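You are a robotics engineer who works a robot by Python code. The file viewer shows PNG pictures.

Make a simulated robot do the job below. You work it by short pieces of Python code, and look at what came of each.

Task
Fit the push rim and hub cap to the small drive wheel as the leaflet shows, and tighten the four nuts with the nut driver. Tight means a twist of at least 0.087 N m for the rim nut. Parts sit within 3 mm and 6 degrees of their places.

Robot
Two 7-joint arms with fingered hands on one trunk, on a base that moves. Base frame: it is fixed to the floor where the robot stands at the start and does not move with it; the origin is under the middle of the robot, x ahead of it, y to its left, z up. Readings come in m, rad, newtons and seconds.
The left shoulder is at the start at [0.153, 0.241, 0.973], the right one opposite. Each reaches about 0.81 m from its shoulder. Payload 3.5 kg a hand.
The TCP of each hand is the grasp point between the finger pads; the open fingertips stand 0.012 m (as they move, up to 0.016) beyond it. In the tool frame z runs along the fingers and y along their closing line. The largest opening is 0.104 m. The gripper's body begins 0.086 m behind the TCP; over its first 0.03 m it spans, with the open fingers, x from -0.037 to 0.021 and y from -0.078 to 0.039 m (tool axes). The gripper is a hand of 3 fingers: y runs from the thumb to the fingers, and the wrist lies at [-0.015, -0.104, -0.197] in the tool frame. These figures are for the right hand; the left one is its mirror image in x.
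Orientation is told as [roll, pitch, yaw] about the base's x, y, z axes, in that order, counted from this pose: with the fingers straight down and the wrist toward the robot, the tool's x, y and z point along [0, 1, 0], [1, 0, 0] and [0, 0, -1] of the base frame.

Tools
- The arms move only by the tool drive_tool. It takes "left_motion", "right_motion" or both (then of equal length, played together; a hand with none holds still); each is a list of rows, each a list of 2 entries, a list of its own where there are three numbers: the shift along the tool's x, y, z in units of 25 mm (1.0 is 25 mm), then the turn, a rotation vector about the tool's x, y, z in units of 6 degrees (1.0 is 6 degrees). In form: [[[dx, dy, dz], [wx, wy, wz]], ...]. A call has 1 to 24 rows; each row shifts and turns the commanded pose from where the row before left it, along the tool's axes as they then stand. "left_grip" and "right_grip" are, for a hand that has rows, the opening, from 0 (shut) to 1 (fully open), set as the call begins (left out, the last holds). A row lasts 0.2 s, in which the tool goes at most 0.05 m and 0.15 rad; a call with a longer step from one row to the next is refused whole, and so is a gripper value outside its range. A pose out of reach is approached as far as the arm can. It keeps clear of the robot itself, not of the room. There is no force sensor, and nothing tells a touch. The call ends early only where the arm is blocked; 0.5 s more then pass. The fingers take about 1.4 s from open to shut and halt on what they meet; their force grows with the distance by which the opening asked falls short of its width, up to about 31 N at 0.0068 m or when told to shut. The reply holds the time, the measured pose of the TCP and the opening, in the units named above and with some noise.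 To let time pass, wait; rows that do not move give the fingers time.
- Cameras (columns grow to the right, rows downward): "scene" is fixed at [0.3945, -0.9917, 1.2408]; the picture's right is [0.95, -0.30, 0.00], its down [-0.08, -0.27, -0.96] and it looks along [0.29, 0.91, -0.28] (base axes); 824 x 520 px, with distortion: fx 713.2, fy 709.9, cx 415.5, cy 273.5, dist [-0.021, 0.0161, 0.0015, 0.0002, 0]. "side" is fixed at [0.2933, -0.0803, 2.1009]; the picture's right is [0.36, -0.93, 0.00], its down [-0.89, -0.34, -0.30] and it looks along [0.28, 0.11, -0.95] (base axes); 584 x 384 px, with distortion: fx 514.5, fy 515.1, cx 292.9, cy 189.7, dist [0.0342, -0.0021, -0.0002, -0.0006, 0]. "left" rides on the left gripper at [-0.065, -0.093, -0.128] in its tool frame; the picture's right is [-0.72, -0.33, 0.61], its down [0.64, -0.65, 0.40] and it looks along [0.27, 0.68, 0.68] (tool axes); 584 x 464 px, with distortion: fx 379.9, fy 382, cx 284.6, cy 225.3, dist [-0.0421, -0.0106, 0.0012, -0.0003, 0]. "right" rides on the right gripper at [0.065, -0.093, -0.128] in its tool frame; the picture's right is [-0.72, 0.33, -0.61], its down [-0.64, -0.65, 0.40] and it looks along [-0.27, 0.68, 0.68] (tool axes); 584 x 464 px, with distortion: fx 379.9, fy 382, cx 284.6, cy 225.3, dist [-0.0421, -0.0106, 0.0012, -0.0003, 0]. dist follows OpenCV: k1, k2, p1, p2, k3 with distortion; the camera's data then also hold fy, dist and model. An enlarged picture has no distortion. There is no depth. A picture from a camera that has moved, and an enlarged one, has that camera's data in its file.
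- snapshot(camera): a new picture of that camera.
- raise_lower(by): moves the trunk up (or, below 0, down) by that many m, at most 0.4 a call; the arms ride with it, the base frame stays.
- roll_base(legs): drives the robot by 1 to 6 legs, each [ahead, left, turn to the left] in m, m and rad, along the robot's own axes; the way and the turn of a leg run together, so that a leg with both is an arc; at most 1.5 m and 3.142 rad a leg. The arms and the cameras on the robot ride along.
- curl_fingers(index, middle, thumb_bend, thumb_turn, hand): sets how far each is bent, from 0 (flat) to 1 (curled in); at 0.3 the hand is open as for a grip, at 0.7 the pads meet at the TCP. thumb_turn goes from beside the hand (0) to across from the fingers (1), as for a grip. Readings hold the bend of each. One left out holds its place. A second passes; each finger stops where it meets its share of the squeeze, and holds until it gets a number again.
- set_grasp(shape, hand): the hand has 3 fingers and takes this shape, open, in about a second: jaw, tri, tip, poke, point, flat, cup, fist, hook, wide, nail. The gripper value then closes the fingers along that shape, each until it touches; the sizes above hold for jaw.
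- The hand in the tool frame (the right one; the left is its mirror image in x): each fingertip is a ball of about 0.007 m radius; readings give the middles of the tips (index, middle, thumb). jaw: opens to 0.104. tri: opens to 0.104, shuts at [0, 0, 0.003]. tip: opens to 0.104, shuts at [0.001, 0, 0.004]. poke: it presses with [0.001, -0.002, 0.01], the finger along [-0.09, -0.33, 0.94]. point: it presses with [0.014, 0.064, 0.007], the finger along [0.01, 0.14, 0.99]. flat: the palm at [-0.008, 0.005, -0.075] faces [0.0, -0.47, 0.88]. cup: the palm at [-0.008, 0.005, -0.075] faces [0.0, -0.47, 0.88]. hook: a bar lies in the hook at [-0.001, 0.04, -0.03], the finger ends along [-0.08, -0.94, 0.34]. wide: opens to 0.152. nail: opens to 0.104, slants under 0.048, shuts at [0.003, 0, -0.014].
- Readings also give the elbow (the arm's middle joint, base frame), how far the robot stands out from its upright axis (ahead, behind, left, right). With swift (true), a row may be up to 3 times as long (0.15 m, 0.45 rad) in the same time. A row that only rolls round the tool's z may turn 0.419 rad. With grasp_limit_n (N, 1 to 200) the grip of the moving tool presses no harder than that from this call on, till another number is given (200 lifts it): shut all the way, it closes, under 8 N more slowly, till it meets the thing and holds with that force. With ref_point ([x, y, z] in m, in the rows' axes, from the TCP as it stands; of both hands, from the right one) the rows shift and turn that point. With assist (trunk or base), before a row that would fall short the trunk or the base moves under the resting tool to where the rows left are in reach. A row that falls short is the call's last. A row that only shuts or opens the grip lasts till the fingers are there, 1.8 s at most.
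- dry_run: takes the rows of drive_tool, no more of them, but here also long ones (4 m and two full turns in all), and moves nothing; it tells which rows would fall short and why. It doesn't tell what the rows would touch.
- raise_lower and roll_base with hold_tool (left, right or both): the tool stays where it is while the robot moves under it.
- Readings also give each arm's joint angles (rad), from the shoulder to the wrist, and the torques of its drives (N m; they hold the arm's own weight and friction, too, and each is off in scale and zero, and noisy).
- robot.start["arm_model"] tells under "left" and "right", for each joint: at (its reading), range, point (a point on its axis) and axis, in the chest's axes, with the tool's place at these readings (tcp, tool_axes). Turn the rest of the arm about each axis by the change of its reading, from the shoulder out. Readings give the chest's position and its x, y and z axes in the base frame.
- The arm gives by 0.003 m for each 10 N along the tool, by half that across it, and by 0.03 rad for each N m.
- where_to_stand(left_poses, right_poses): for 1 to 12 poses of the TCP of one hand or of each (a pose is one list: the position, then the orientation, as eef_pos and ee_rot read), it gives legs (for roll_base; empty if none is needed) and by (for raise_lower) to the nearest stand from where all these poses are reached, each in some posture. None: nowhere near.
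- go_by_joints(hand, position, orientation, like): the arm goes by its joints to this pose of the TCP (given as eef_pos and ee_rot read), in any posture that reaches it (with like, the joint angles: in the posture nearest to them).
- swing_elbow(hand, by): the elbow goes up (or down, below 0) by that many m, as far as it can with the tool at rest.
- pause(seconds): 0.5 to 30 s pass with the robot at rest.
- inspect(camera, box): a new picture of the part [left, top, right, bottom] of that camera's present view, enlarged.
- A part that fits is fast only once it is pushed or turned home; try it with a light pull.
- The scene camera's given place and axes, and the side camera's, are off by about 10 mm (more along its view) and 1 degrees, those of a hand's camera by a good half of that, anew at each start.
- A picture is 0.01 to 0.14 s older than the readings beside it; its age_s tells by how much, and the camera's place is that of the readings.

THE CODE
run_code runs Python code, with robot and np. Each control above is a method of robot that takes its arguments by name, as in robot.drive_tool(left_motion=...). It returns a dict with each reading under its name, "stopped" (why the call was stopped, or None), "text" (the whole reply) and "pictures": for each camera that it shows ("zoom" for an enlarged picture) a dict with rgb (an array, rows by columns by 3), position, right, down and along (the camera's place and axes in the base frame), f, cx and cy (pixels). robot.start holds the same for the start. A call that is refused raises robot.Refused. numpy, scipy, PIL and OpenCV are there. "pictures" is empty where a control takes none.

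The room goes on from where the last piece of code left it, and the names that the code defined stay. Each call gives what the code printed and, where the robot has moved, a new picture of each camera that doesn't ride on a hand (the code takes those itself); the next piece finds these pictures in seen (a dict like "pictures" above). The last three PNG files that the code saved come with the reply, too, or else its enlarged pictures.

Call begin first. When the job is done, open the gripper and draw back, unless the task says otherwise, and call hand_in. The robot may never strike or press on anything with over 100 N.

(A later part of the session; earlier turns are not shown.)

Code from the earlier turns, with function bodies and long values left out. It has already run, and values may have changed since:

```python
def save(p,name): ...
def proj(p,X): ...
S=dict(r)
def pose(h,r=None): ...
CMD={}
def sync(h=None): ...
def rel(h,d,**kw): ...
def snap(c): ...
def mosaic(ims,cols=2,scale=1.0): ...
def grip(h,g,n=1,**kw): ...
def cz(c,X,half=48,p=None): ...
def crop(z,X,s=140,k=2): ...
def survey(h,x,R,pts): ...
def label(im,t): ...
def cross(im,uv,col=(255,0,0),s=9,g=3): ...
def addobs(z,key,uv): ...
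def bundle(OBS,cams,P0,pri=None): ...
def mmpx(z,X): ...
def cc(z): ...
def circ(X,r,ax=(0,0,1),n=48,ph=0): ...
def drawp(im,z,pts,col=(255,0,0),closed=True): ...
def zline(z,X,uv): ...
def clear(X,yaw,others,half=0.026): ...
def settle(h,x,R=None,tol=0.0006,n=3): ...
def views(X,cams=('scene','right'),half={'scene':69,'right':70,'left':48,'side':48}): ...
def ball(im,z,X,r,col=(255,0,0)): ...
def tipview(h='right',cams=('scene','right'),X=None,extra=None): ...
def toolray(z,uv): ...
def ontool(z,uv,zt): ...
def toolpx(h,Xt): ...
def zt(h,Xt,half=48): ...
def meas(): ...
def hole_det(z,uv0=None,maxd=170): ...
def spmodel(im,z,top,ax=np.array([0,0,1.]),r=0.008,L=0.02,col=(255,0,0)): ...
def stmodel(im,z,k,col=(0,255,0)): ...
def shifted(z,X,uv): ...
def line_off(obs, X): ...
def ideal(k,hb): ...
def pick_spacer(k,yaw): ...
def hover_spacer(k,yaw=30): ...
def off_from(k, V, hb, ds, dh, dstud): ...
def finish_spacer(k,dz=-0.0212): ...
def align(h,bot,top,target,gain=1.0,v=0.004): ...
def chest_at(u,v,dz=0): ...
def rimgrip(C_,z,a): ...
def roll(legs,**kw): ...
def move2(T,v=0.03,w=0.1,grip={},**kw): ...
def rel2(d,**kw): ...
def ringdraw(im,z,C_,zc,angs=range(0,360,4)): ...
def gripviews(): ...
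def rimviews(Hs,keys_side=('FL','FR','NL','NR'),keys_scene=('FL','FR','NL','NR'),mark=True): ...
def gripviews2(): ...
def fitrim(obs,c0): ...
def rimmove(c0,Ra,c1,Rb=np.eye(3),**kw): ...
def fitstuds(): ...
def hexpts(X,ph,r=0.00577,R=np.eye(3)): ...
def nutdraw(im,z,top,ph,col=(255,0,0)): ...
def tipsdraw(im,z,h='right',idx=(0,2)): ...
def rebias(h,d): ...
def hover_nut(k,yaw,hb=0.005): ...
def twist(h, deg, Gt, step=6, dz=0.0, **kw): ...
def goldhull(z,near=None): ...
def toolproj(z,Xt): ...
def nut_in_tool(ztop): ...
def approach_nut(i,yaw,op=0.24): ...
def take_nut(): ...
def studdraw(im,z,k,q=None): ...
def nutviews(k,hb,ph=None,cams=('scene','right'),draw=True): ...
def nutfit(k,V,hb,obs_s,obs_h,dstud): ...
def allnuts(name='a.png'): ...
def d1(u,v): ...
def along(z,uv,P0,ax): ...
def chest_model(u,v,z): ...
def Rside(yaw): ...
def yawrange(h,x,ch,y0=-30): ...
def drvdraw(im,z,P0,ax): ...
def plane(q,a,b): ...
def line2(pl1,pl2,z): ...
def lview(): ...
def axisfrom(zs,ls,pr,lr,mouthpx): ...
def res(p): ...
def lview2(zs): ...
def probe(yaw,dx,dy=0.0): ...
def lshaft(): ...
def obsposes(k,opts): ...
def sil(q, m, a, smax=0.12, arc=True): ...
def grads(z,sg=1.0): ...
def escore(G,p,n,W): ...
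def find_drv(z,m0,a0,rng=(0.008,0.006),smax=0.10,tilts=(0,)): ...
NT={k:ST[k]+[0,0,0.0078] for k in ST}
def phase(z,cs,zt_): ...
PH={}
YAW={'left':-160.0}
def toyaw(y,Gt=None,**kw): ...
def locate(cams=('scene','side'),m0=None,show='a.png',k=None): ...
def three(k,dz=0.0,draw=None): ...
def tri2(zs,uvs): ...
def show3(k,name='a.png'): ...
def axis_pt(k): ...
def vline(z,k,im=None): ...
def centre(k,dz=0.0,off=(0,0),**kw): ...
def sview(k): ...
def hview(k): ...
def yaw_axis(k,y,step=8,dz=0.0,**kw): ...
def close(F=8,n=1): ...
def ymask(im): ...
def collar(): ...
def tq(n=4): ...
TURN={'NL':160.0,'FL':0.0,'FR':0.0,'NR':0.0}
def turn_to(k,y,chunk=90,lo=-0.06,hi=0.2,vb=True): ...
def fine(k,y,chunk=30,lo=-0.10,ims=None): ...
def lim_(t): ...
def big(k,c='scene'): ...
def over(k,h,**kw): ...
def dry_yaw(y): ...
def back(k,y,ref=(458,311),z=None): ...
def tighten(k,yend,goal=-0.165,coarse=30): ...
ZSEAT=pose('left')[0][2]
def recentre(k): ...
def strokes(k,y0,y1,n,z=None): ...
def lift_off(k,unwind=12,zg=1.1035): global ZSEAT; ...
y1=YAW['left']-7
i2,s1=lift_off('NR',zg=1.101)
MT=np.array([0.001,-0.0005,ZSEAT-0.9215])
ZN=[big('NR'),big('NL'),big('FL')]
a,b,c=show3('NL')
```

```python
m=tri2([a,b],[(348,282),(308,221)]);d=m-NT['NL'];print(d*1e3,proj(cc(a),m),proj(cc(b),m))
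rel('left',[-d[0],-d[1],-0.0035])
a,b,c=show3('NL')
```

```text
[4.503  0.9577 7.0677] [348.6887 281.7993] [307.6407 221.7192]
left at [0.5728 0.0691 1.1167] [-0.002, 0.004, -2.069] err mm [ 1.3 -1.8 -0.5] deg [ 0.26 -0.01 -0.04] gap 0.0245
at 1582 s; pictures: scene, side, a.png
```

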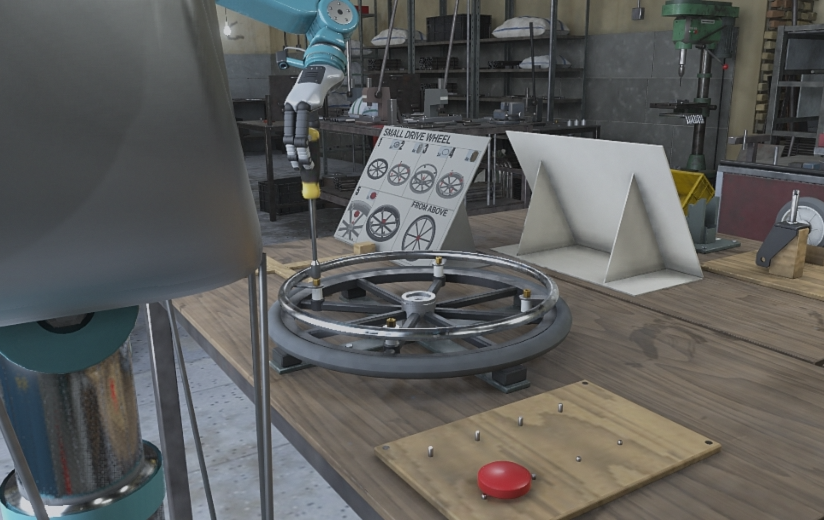

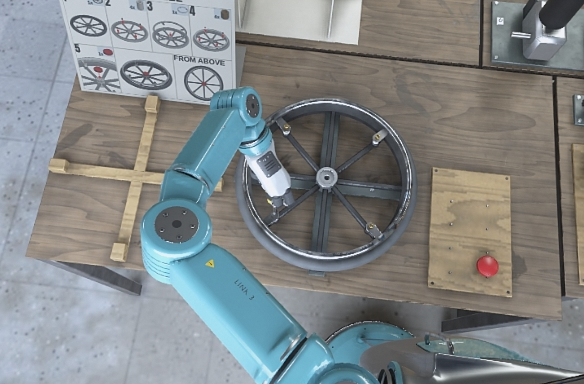

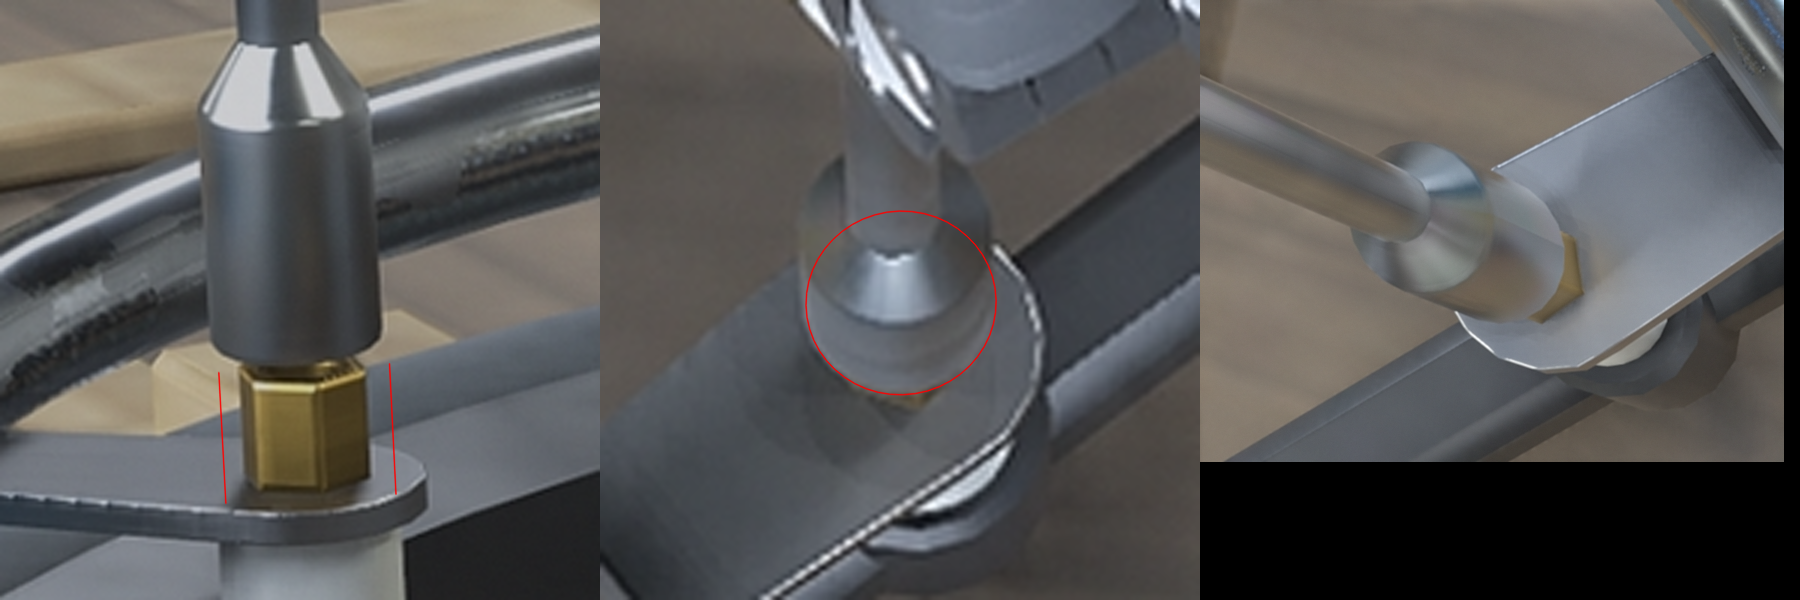

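```python
m=tri2([a,b],[(297,341),(297,303)]);d=m-NT['NL'];print(d*1e3)
rel('left',[-d[0],-d[1],-0.001],quiet=True)
a,b,c=show3('NL','b.png')
rel('left',[0,0,-0.004],v=0.0012)
a,b,c=show3('NL');print(tq(3).round(2))
```

```text
[-0.611  -0.0821  2.4432]
left at [0.574  0.0707 1.1125] [0.0, 0.004, -2.067] err mm [ 1.8 -0.2  0.3] deg [ 0.2  -0.11  0.07] gap 0.0224
[ 9.5   0.84  4.66 -0.28  0.15 -0.05 -0.01]
at 1584 s; pictures: scene, side, b.png, a.png
```

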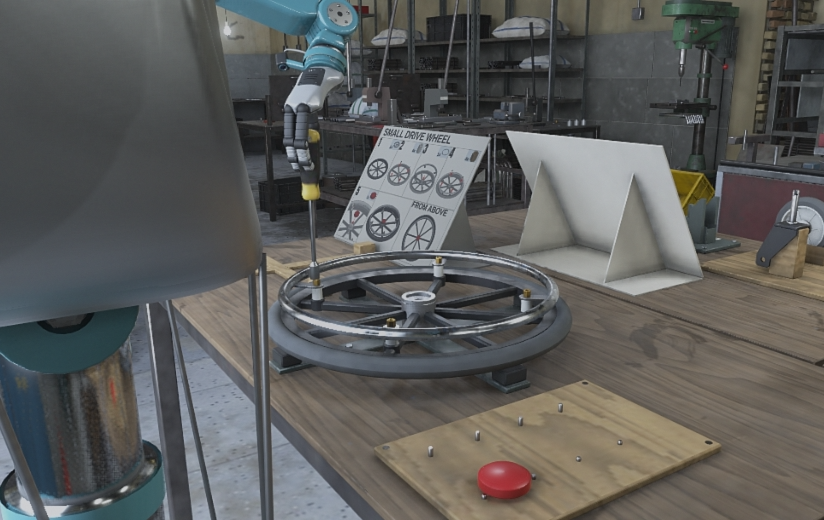

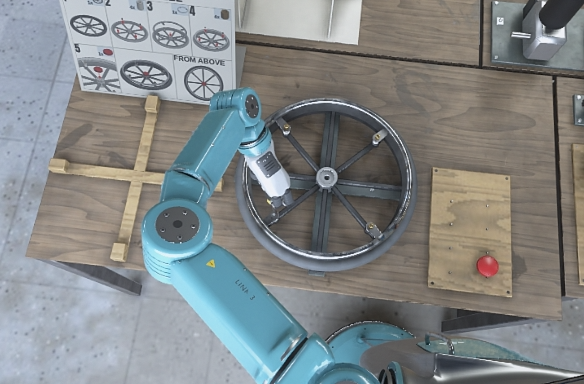

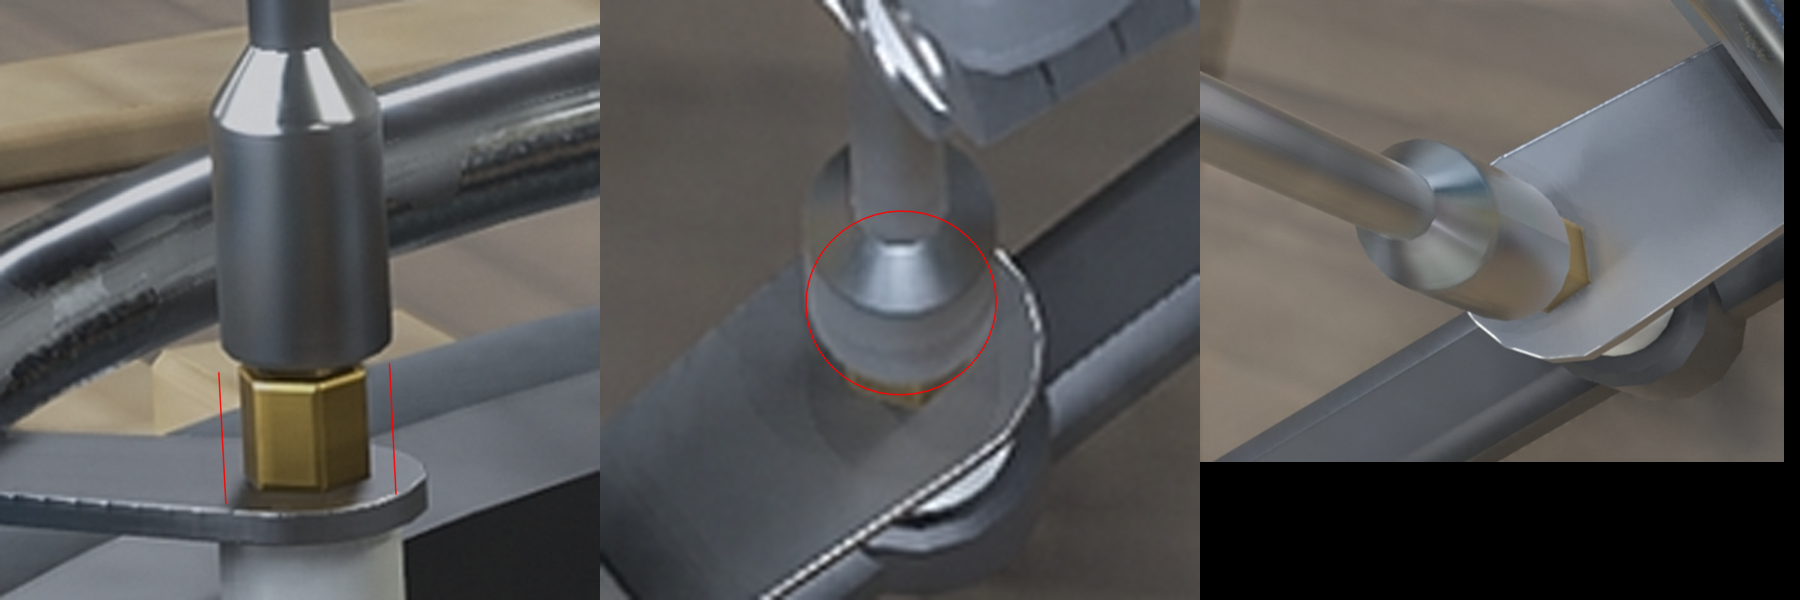

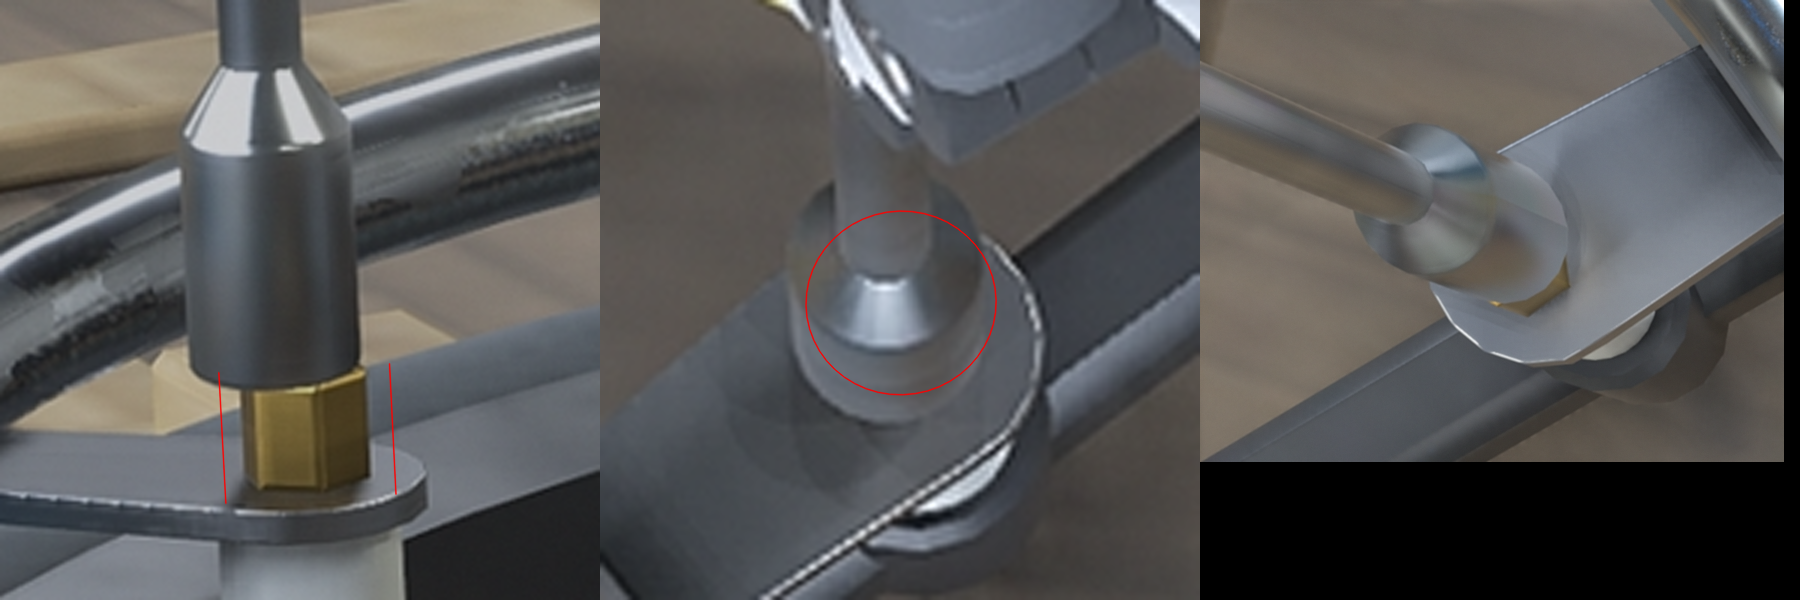

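```python
rel('left',[0,0,0.004],v=0.002)
a,b,c=show3('NL');print(tq(3).round(2),S['left_fingertips']);save(lview()[1],'b.png')
```

```text
left at [0.5744 0.0712 1.1154] [-0.002, 0.004, -2.067] err mm [ 2.2  0.3 -0.8] deg [ 0.26 -0.01  0.07] gap 0.0216
[11.54  1.06  5.76 -0.03  0.53 -0.48  0.06] [[-0.0087, 0.0155, 0.0029], [0.0096, 0.0183, 0.0024], [0.0003, -0.017, 0.0037]]
at 1586 s; pictures: scene, side, a.png, b.png
```

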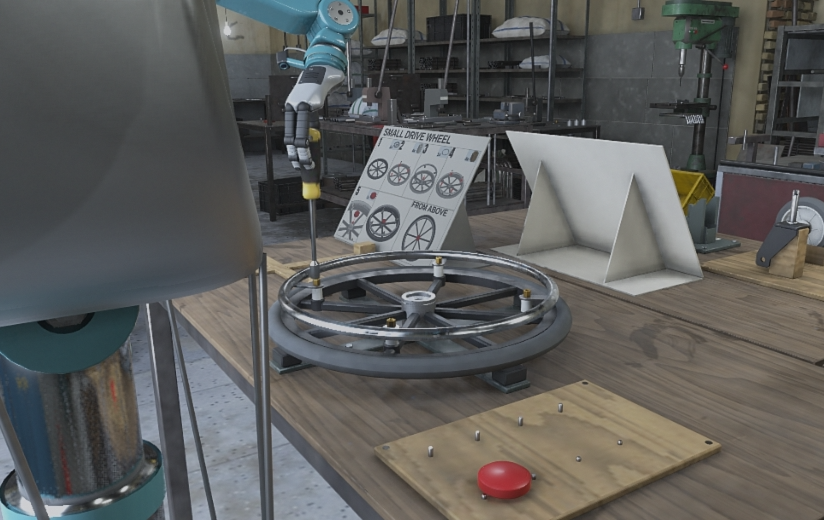

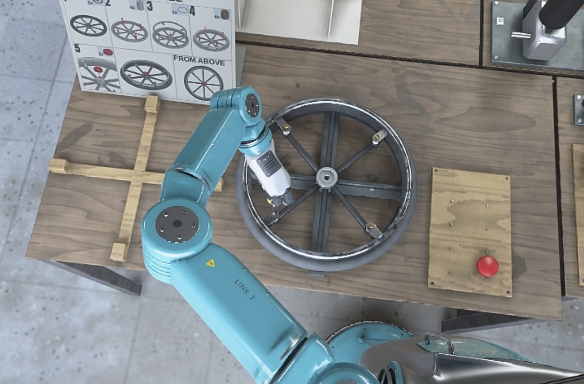

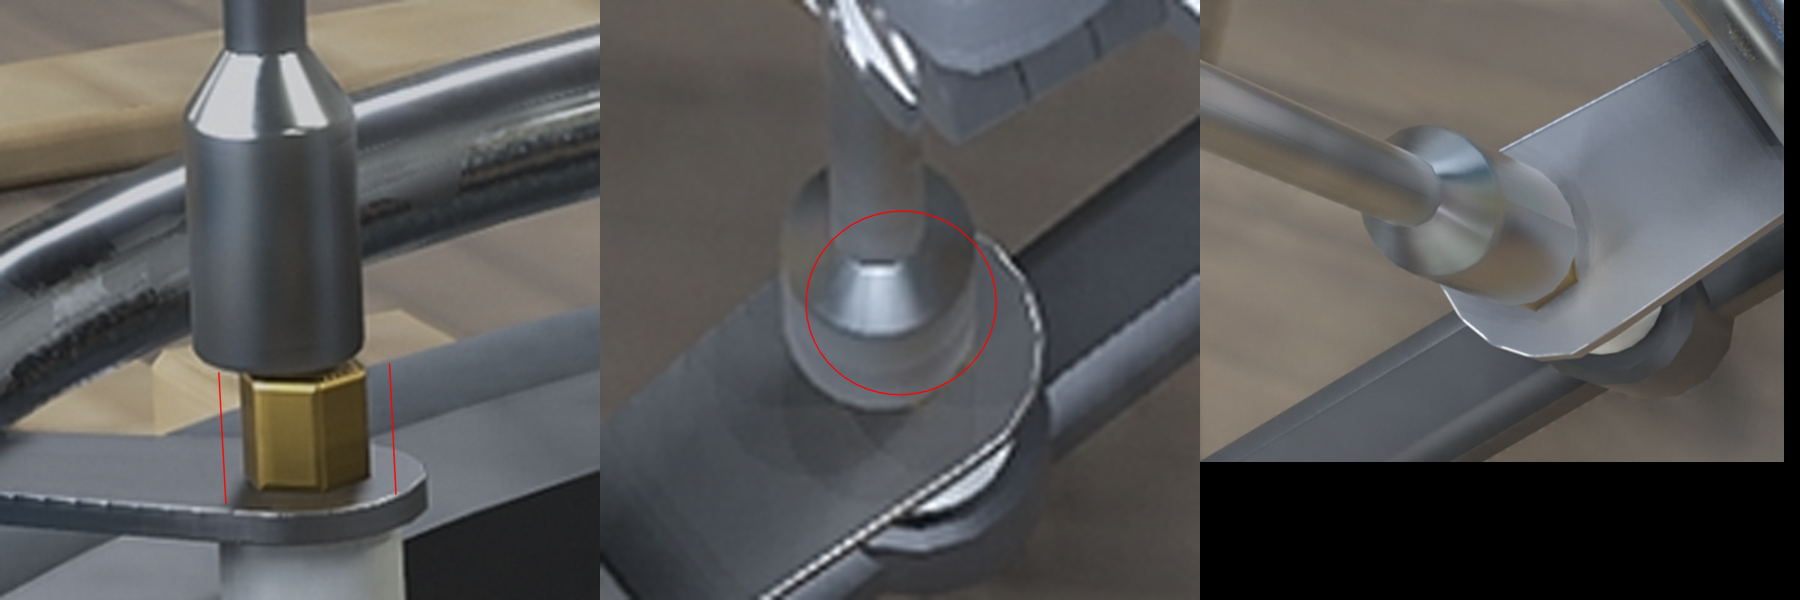

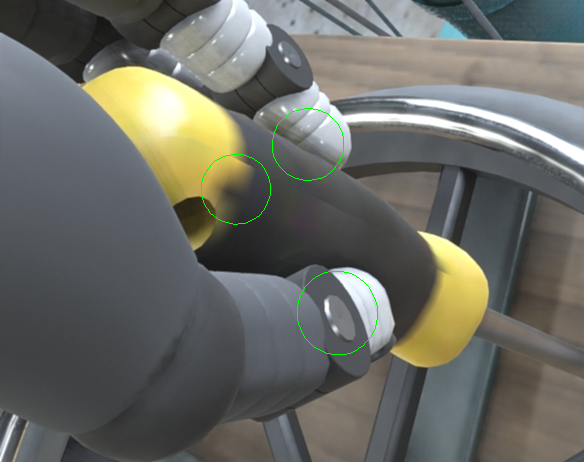

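```python
m=tri2([a,b],[(279,351),(282,316)]);d=m-NT['NL'];print(d*1e3)
rel('left',[-d[0],-d[1],0.0005],quiet=True)
a,b,c=show3('NL')
```

```text
[-1.933   0.7573  1.4852]
at 1586 s; pictures: scene, side, a.png
```

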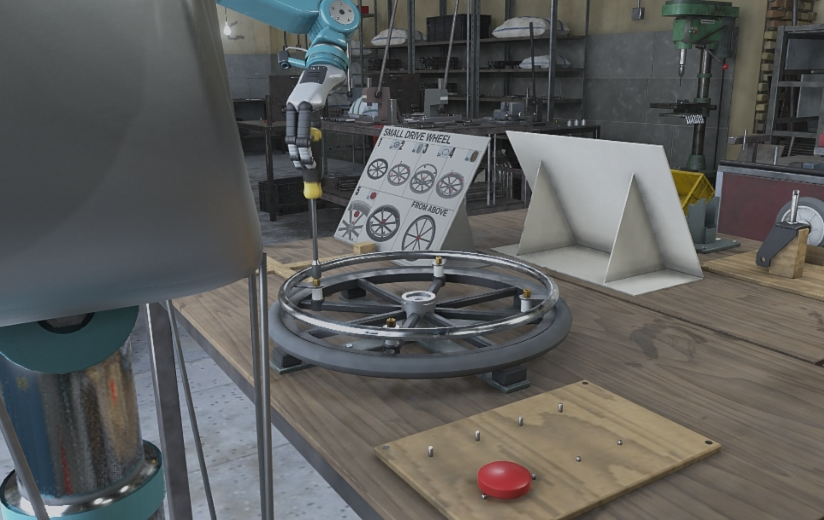

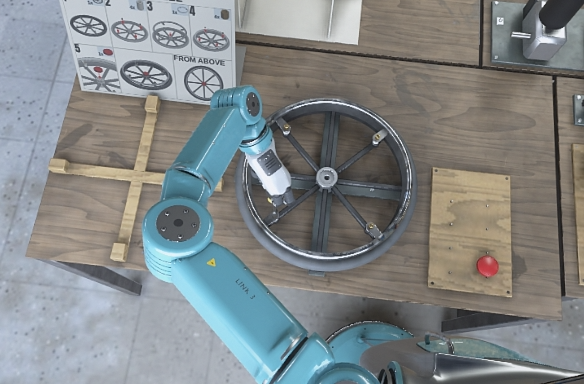

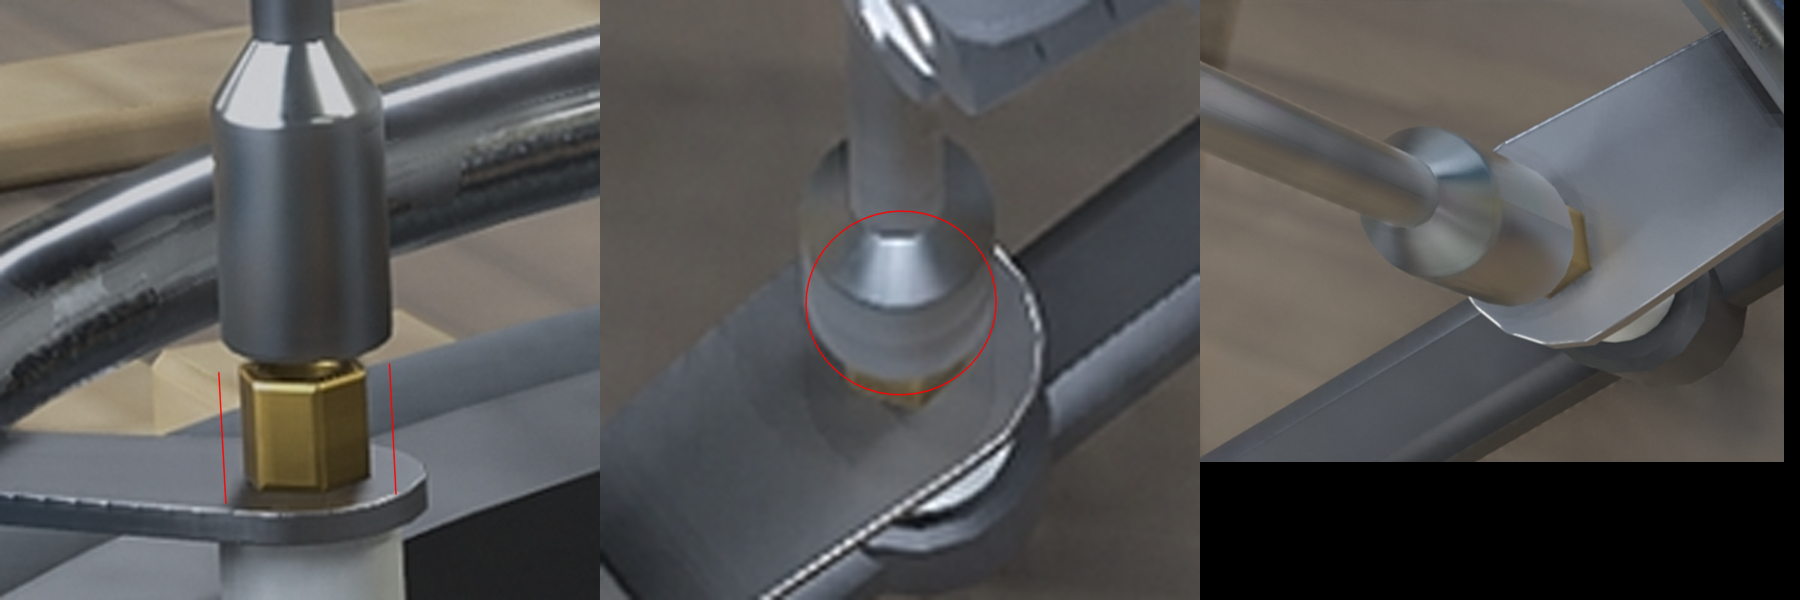

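```python
ims=[]
rel('left',[-0.0002,-0.0003,0],quiet=True)
for i in range(3):
    rel('left',[0,0,-0.0012],quiet=True);print(tq(2).round(2),S['left_finger_gap']);ims.append(sview('NL'))
save(mosaic(ims,3),'a.png')
```

```text
[11.12  0.75  5.7  -0.24  0.46 -0.4   0.03] 0.0216
[10.32  0.67  5.04 -0.24  0.15 -0.16  0.03] 0.0211
[10.36  0.87  4.8  -0.24  0.12 -0.13  0.03] 0.021
at 1589 s; pictures: scene, side, a.png
```

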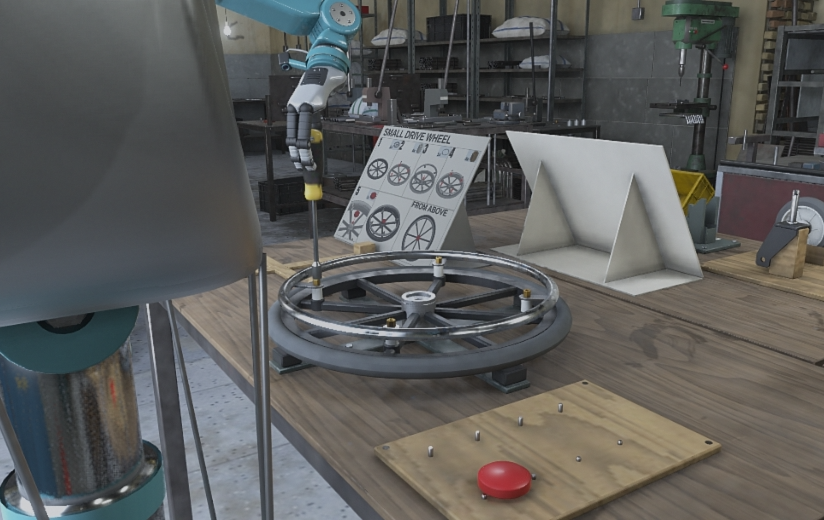

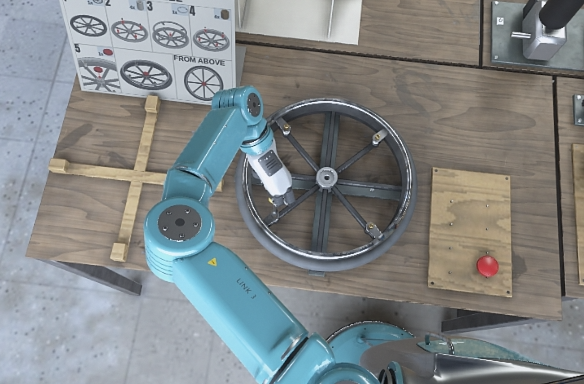

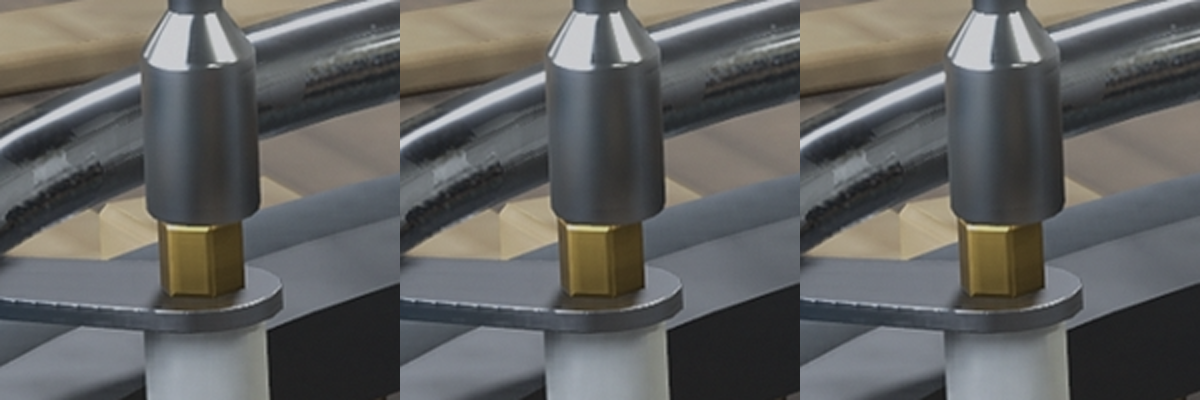

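```python
rel('left',[0,0,0.003],v=0.0015,quiet=True)
x,R=CMD['left'];MT=R.T@(np.r_[NT['NL'][:2]+[0.0005,0.0],x[2]-0.182]-x);print(MT)
toyaw(YAW['left']+8,step=2)
a,b,c=show3('NL');save(lview()[1],'b.png');print(S['left_fingertips'])
```

```text
[ 0.0024 -0.0035  0.182 ]
left at [0.574  0.0685 1.1169] [-0.006, 0.002, -1.929] err mm [-0.2 -0.9  0.8] deg [ 0.23  0.28 -0.02] gap 0.0191
[[-0.0085, 0.0153, 0.0028], [0.0089, 0.0176, 0.0045], [-0.0008, -0.0147, 0.0029]]
at 1591 s; pictures: scene, side, a.png, b.png
```

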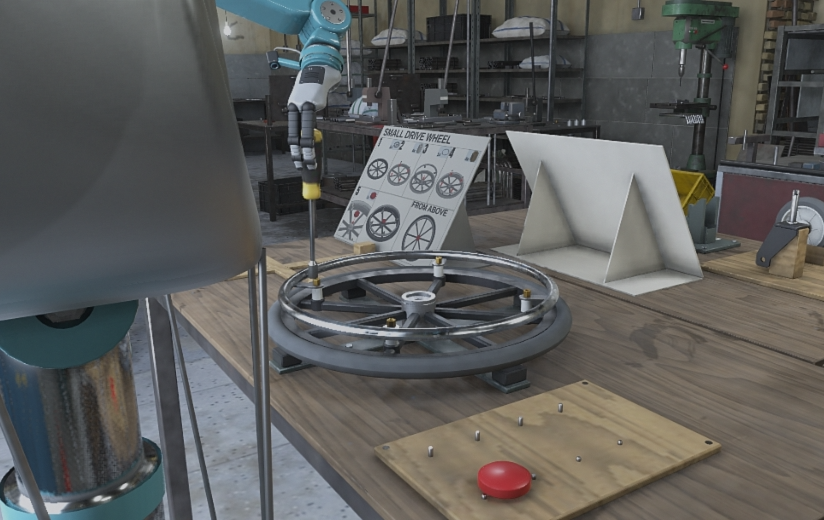

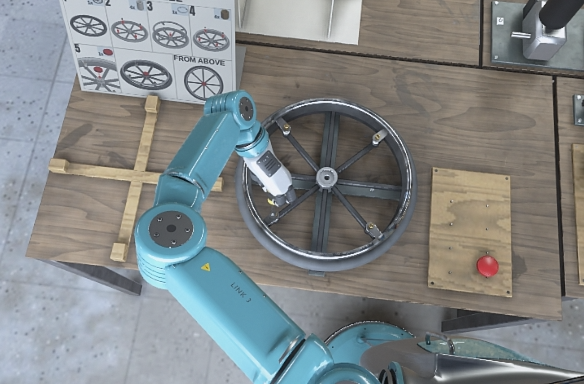

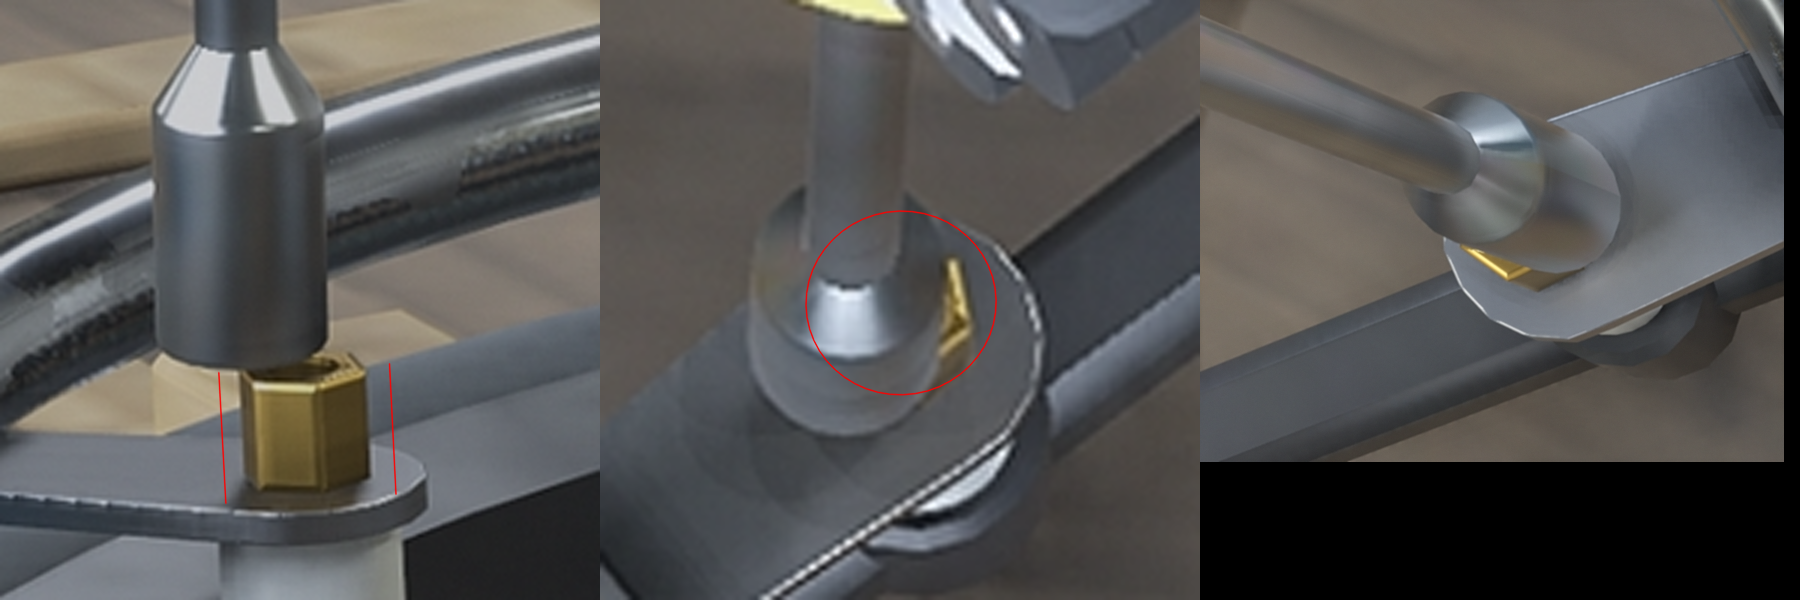

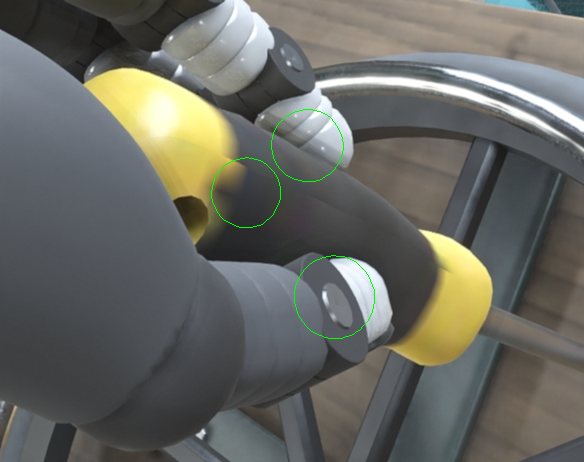

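```python
grip('left',0.0,n=1,grasp_limit_n=8);print(S['left_finger_gap'],S['left_fingertips'],S['left_bend'])
X=pose('left')[0]
z1=crop(cz('scene',X,69),X-[0,0,0.0],480,1);z2=crop(cz('side',X,48),X,380,1)
save(mosaic([z1,z2,lview()[1]],3),'a.png')
grip('left',0.0,n=3);print(S['left_finger_gap'],S['left_fingertips'],S['left_bend'])
```

```text
0.0203 [[-0.0093, 0.0162, 0.0044], [0.0092, 0.0167, 0.0031], [-0.0009, -0.0165, 0.0022]] [0.64, 0.62, 0.63, 1.0]
0.0213 [[-0.0088, 0.0147, 0.0028], [0.0094, 0.0186, 0.0034], [0.0001, -0.0158, 0.002]] [0.64, 0.62, 0.62, 1.0]
at 1593 s; pictures: scene, side, a.png
```

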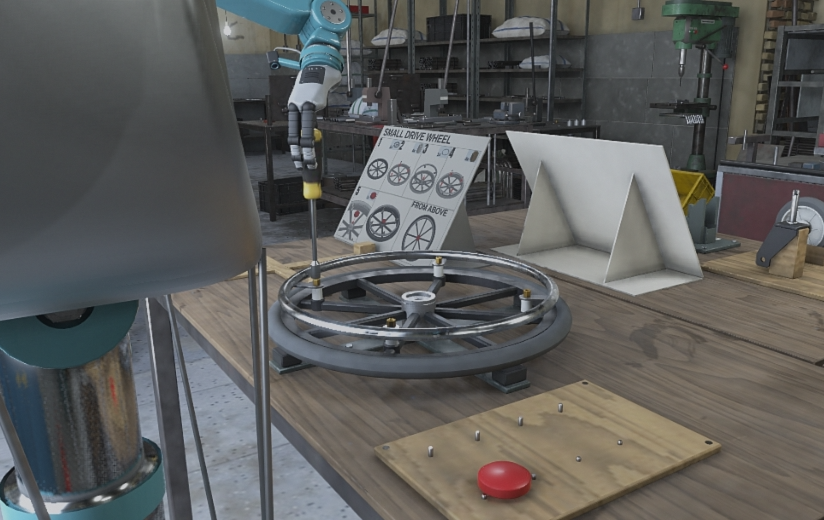

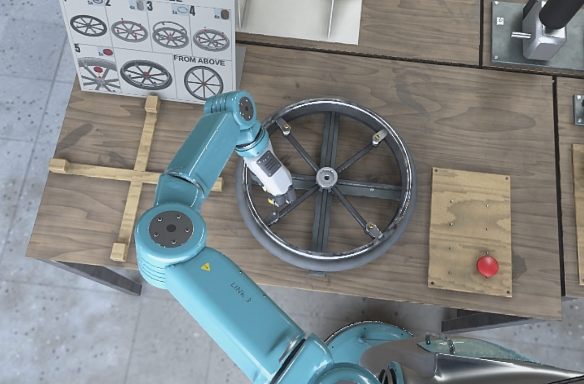

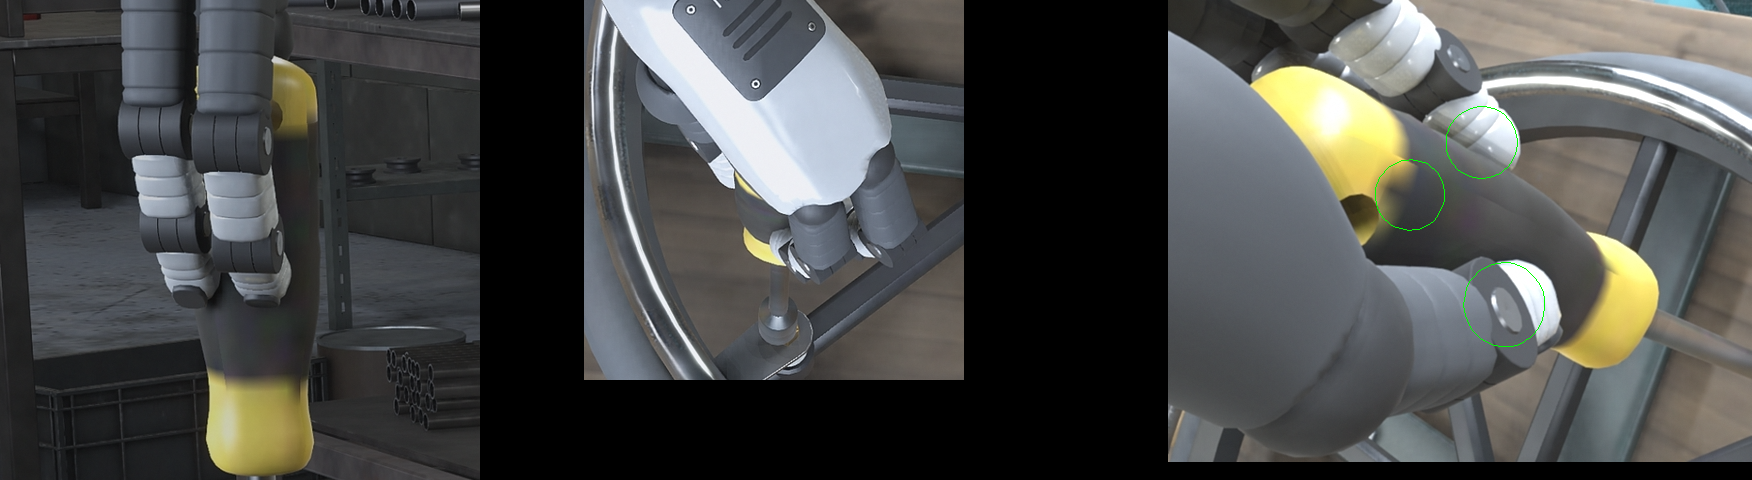

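```python
X=pose('left')[0]
z1=crop(cz('scene',X+[0,0,0.035],69),X+[0,0,0.035],200,3)
save(z1,'b.png')
a,b,c=show3('NL');print(S['left_finger_gap'],tq(2).round(2),YAW)
```

```text
0.0213 [11.16  0.7   5.8  -0.08  0.56 -0.42  0.06] {'left': -124.5}
at 1593 s; pictures: scene, side, b.png, a.png
```

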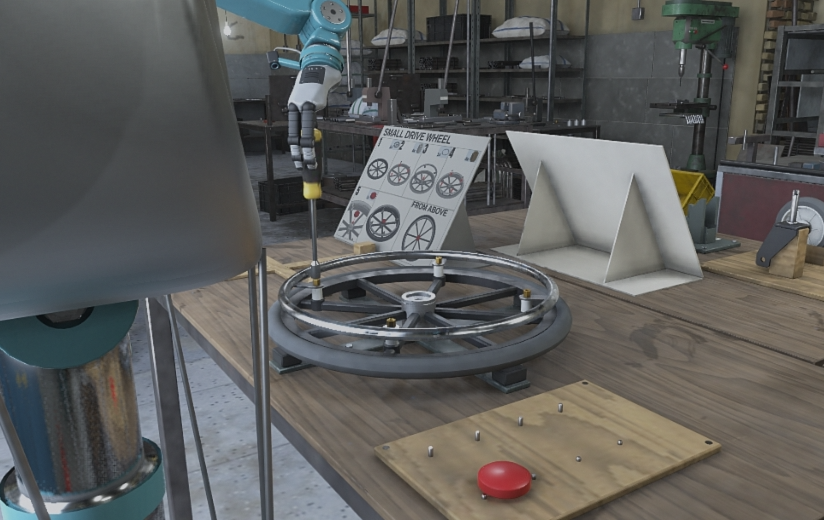

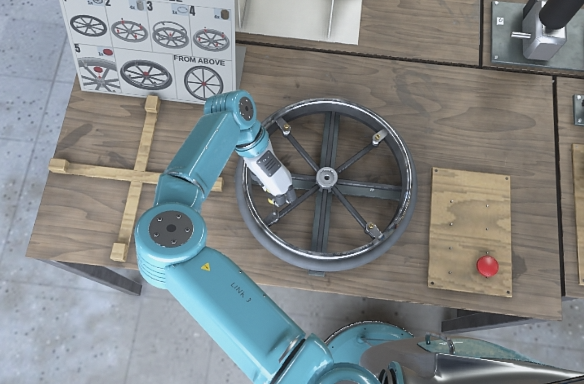

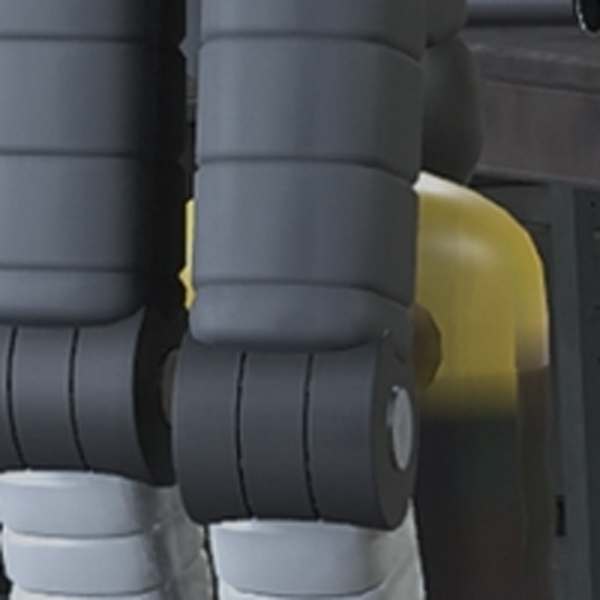

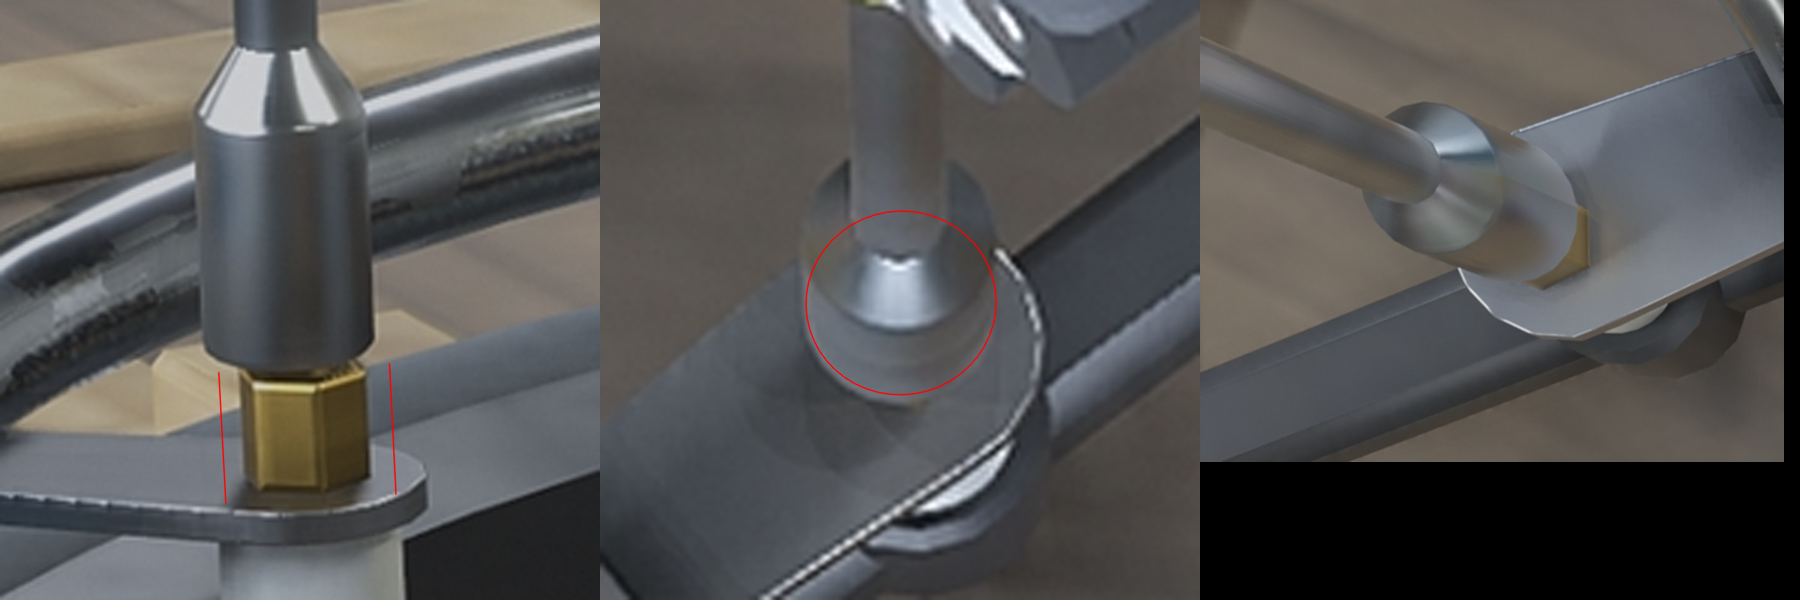

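```python
m=tri2([a,b],[(290,349),(298,309)]);d=m-NT['NL'];print(d*1e3)
rel('left',[-d[0],-d[1],0],quiet=True)
a,b,c=show3('NL');print(S['left_finger_gap'])
```

```text
[-1.0945 -0.2434  1.8661]
0.0213
at 1594 s; pictures: scene, side, a.png
```

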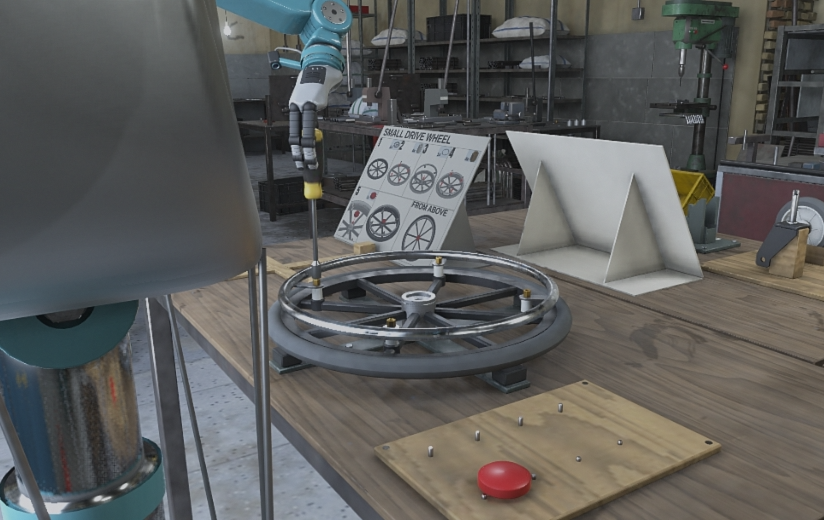

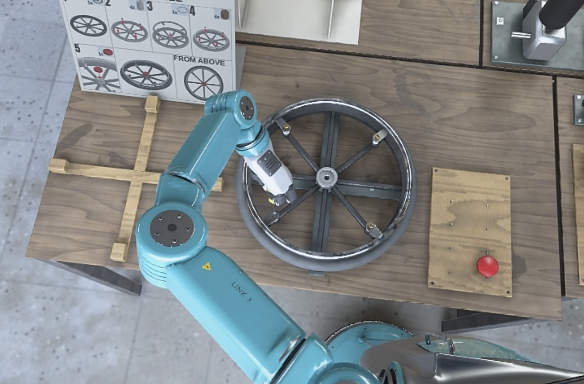

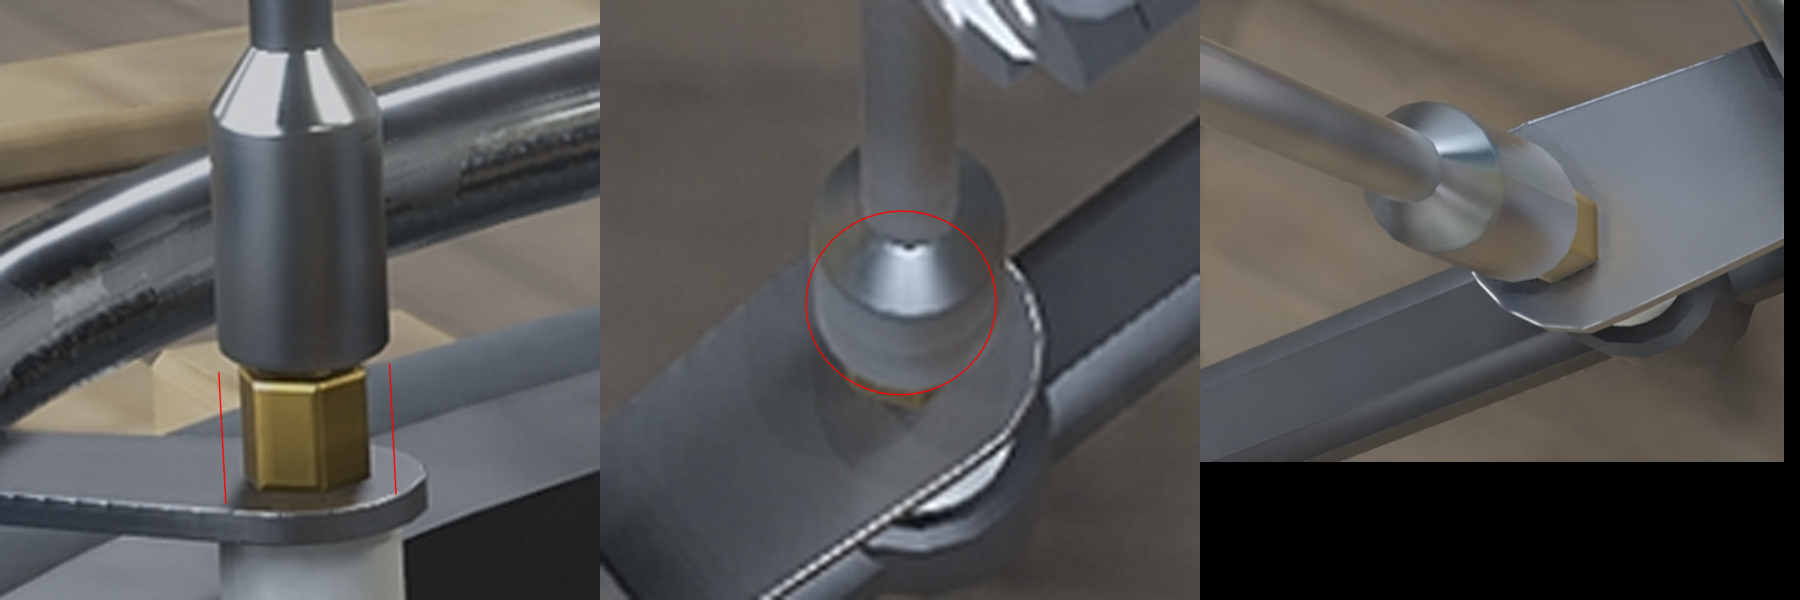

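```python
ims=[];t0=tq(2)
for i in range(3):
    rel('left',[0,0,-0.0012],quiet=True);t=tq(2);print(t.round(2),S['left_finger_gap']);ims.append(sview('NL'))
    if t[5]-t0[5]>0.2: print('landed');break
save(mosaic(ims,3),'a.png')
```

```text
[10.66  0.44  5.74 -0.25  0.56 -0.34 -0.  ] 0.0213
[11.05  1.01  5.8  -0.04  0.52 -0.4   0.05] 0.0209
[11.18  1.38  5.71  0.04  0.52 -0.34  0.03] 0.0209
at 1596 s; pictures: scene, side, a.png
```

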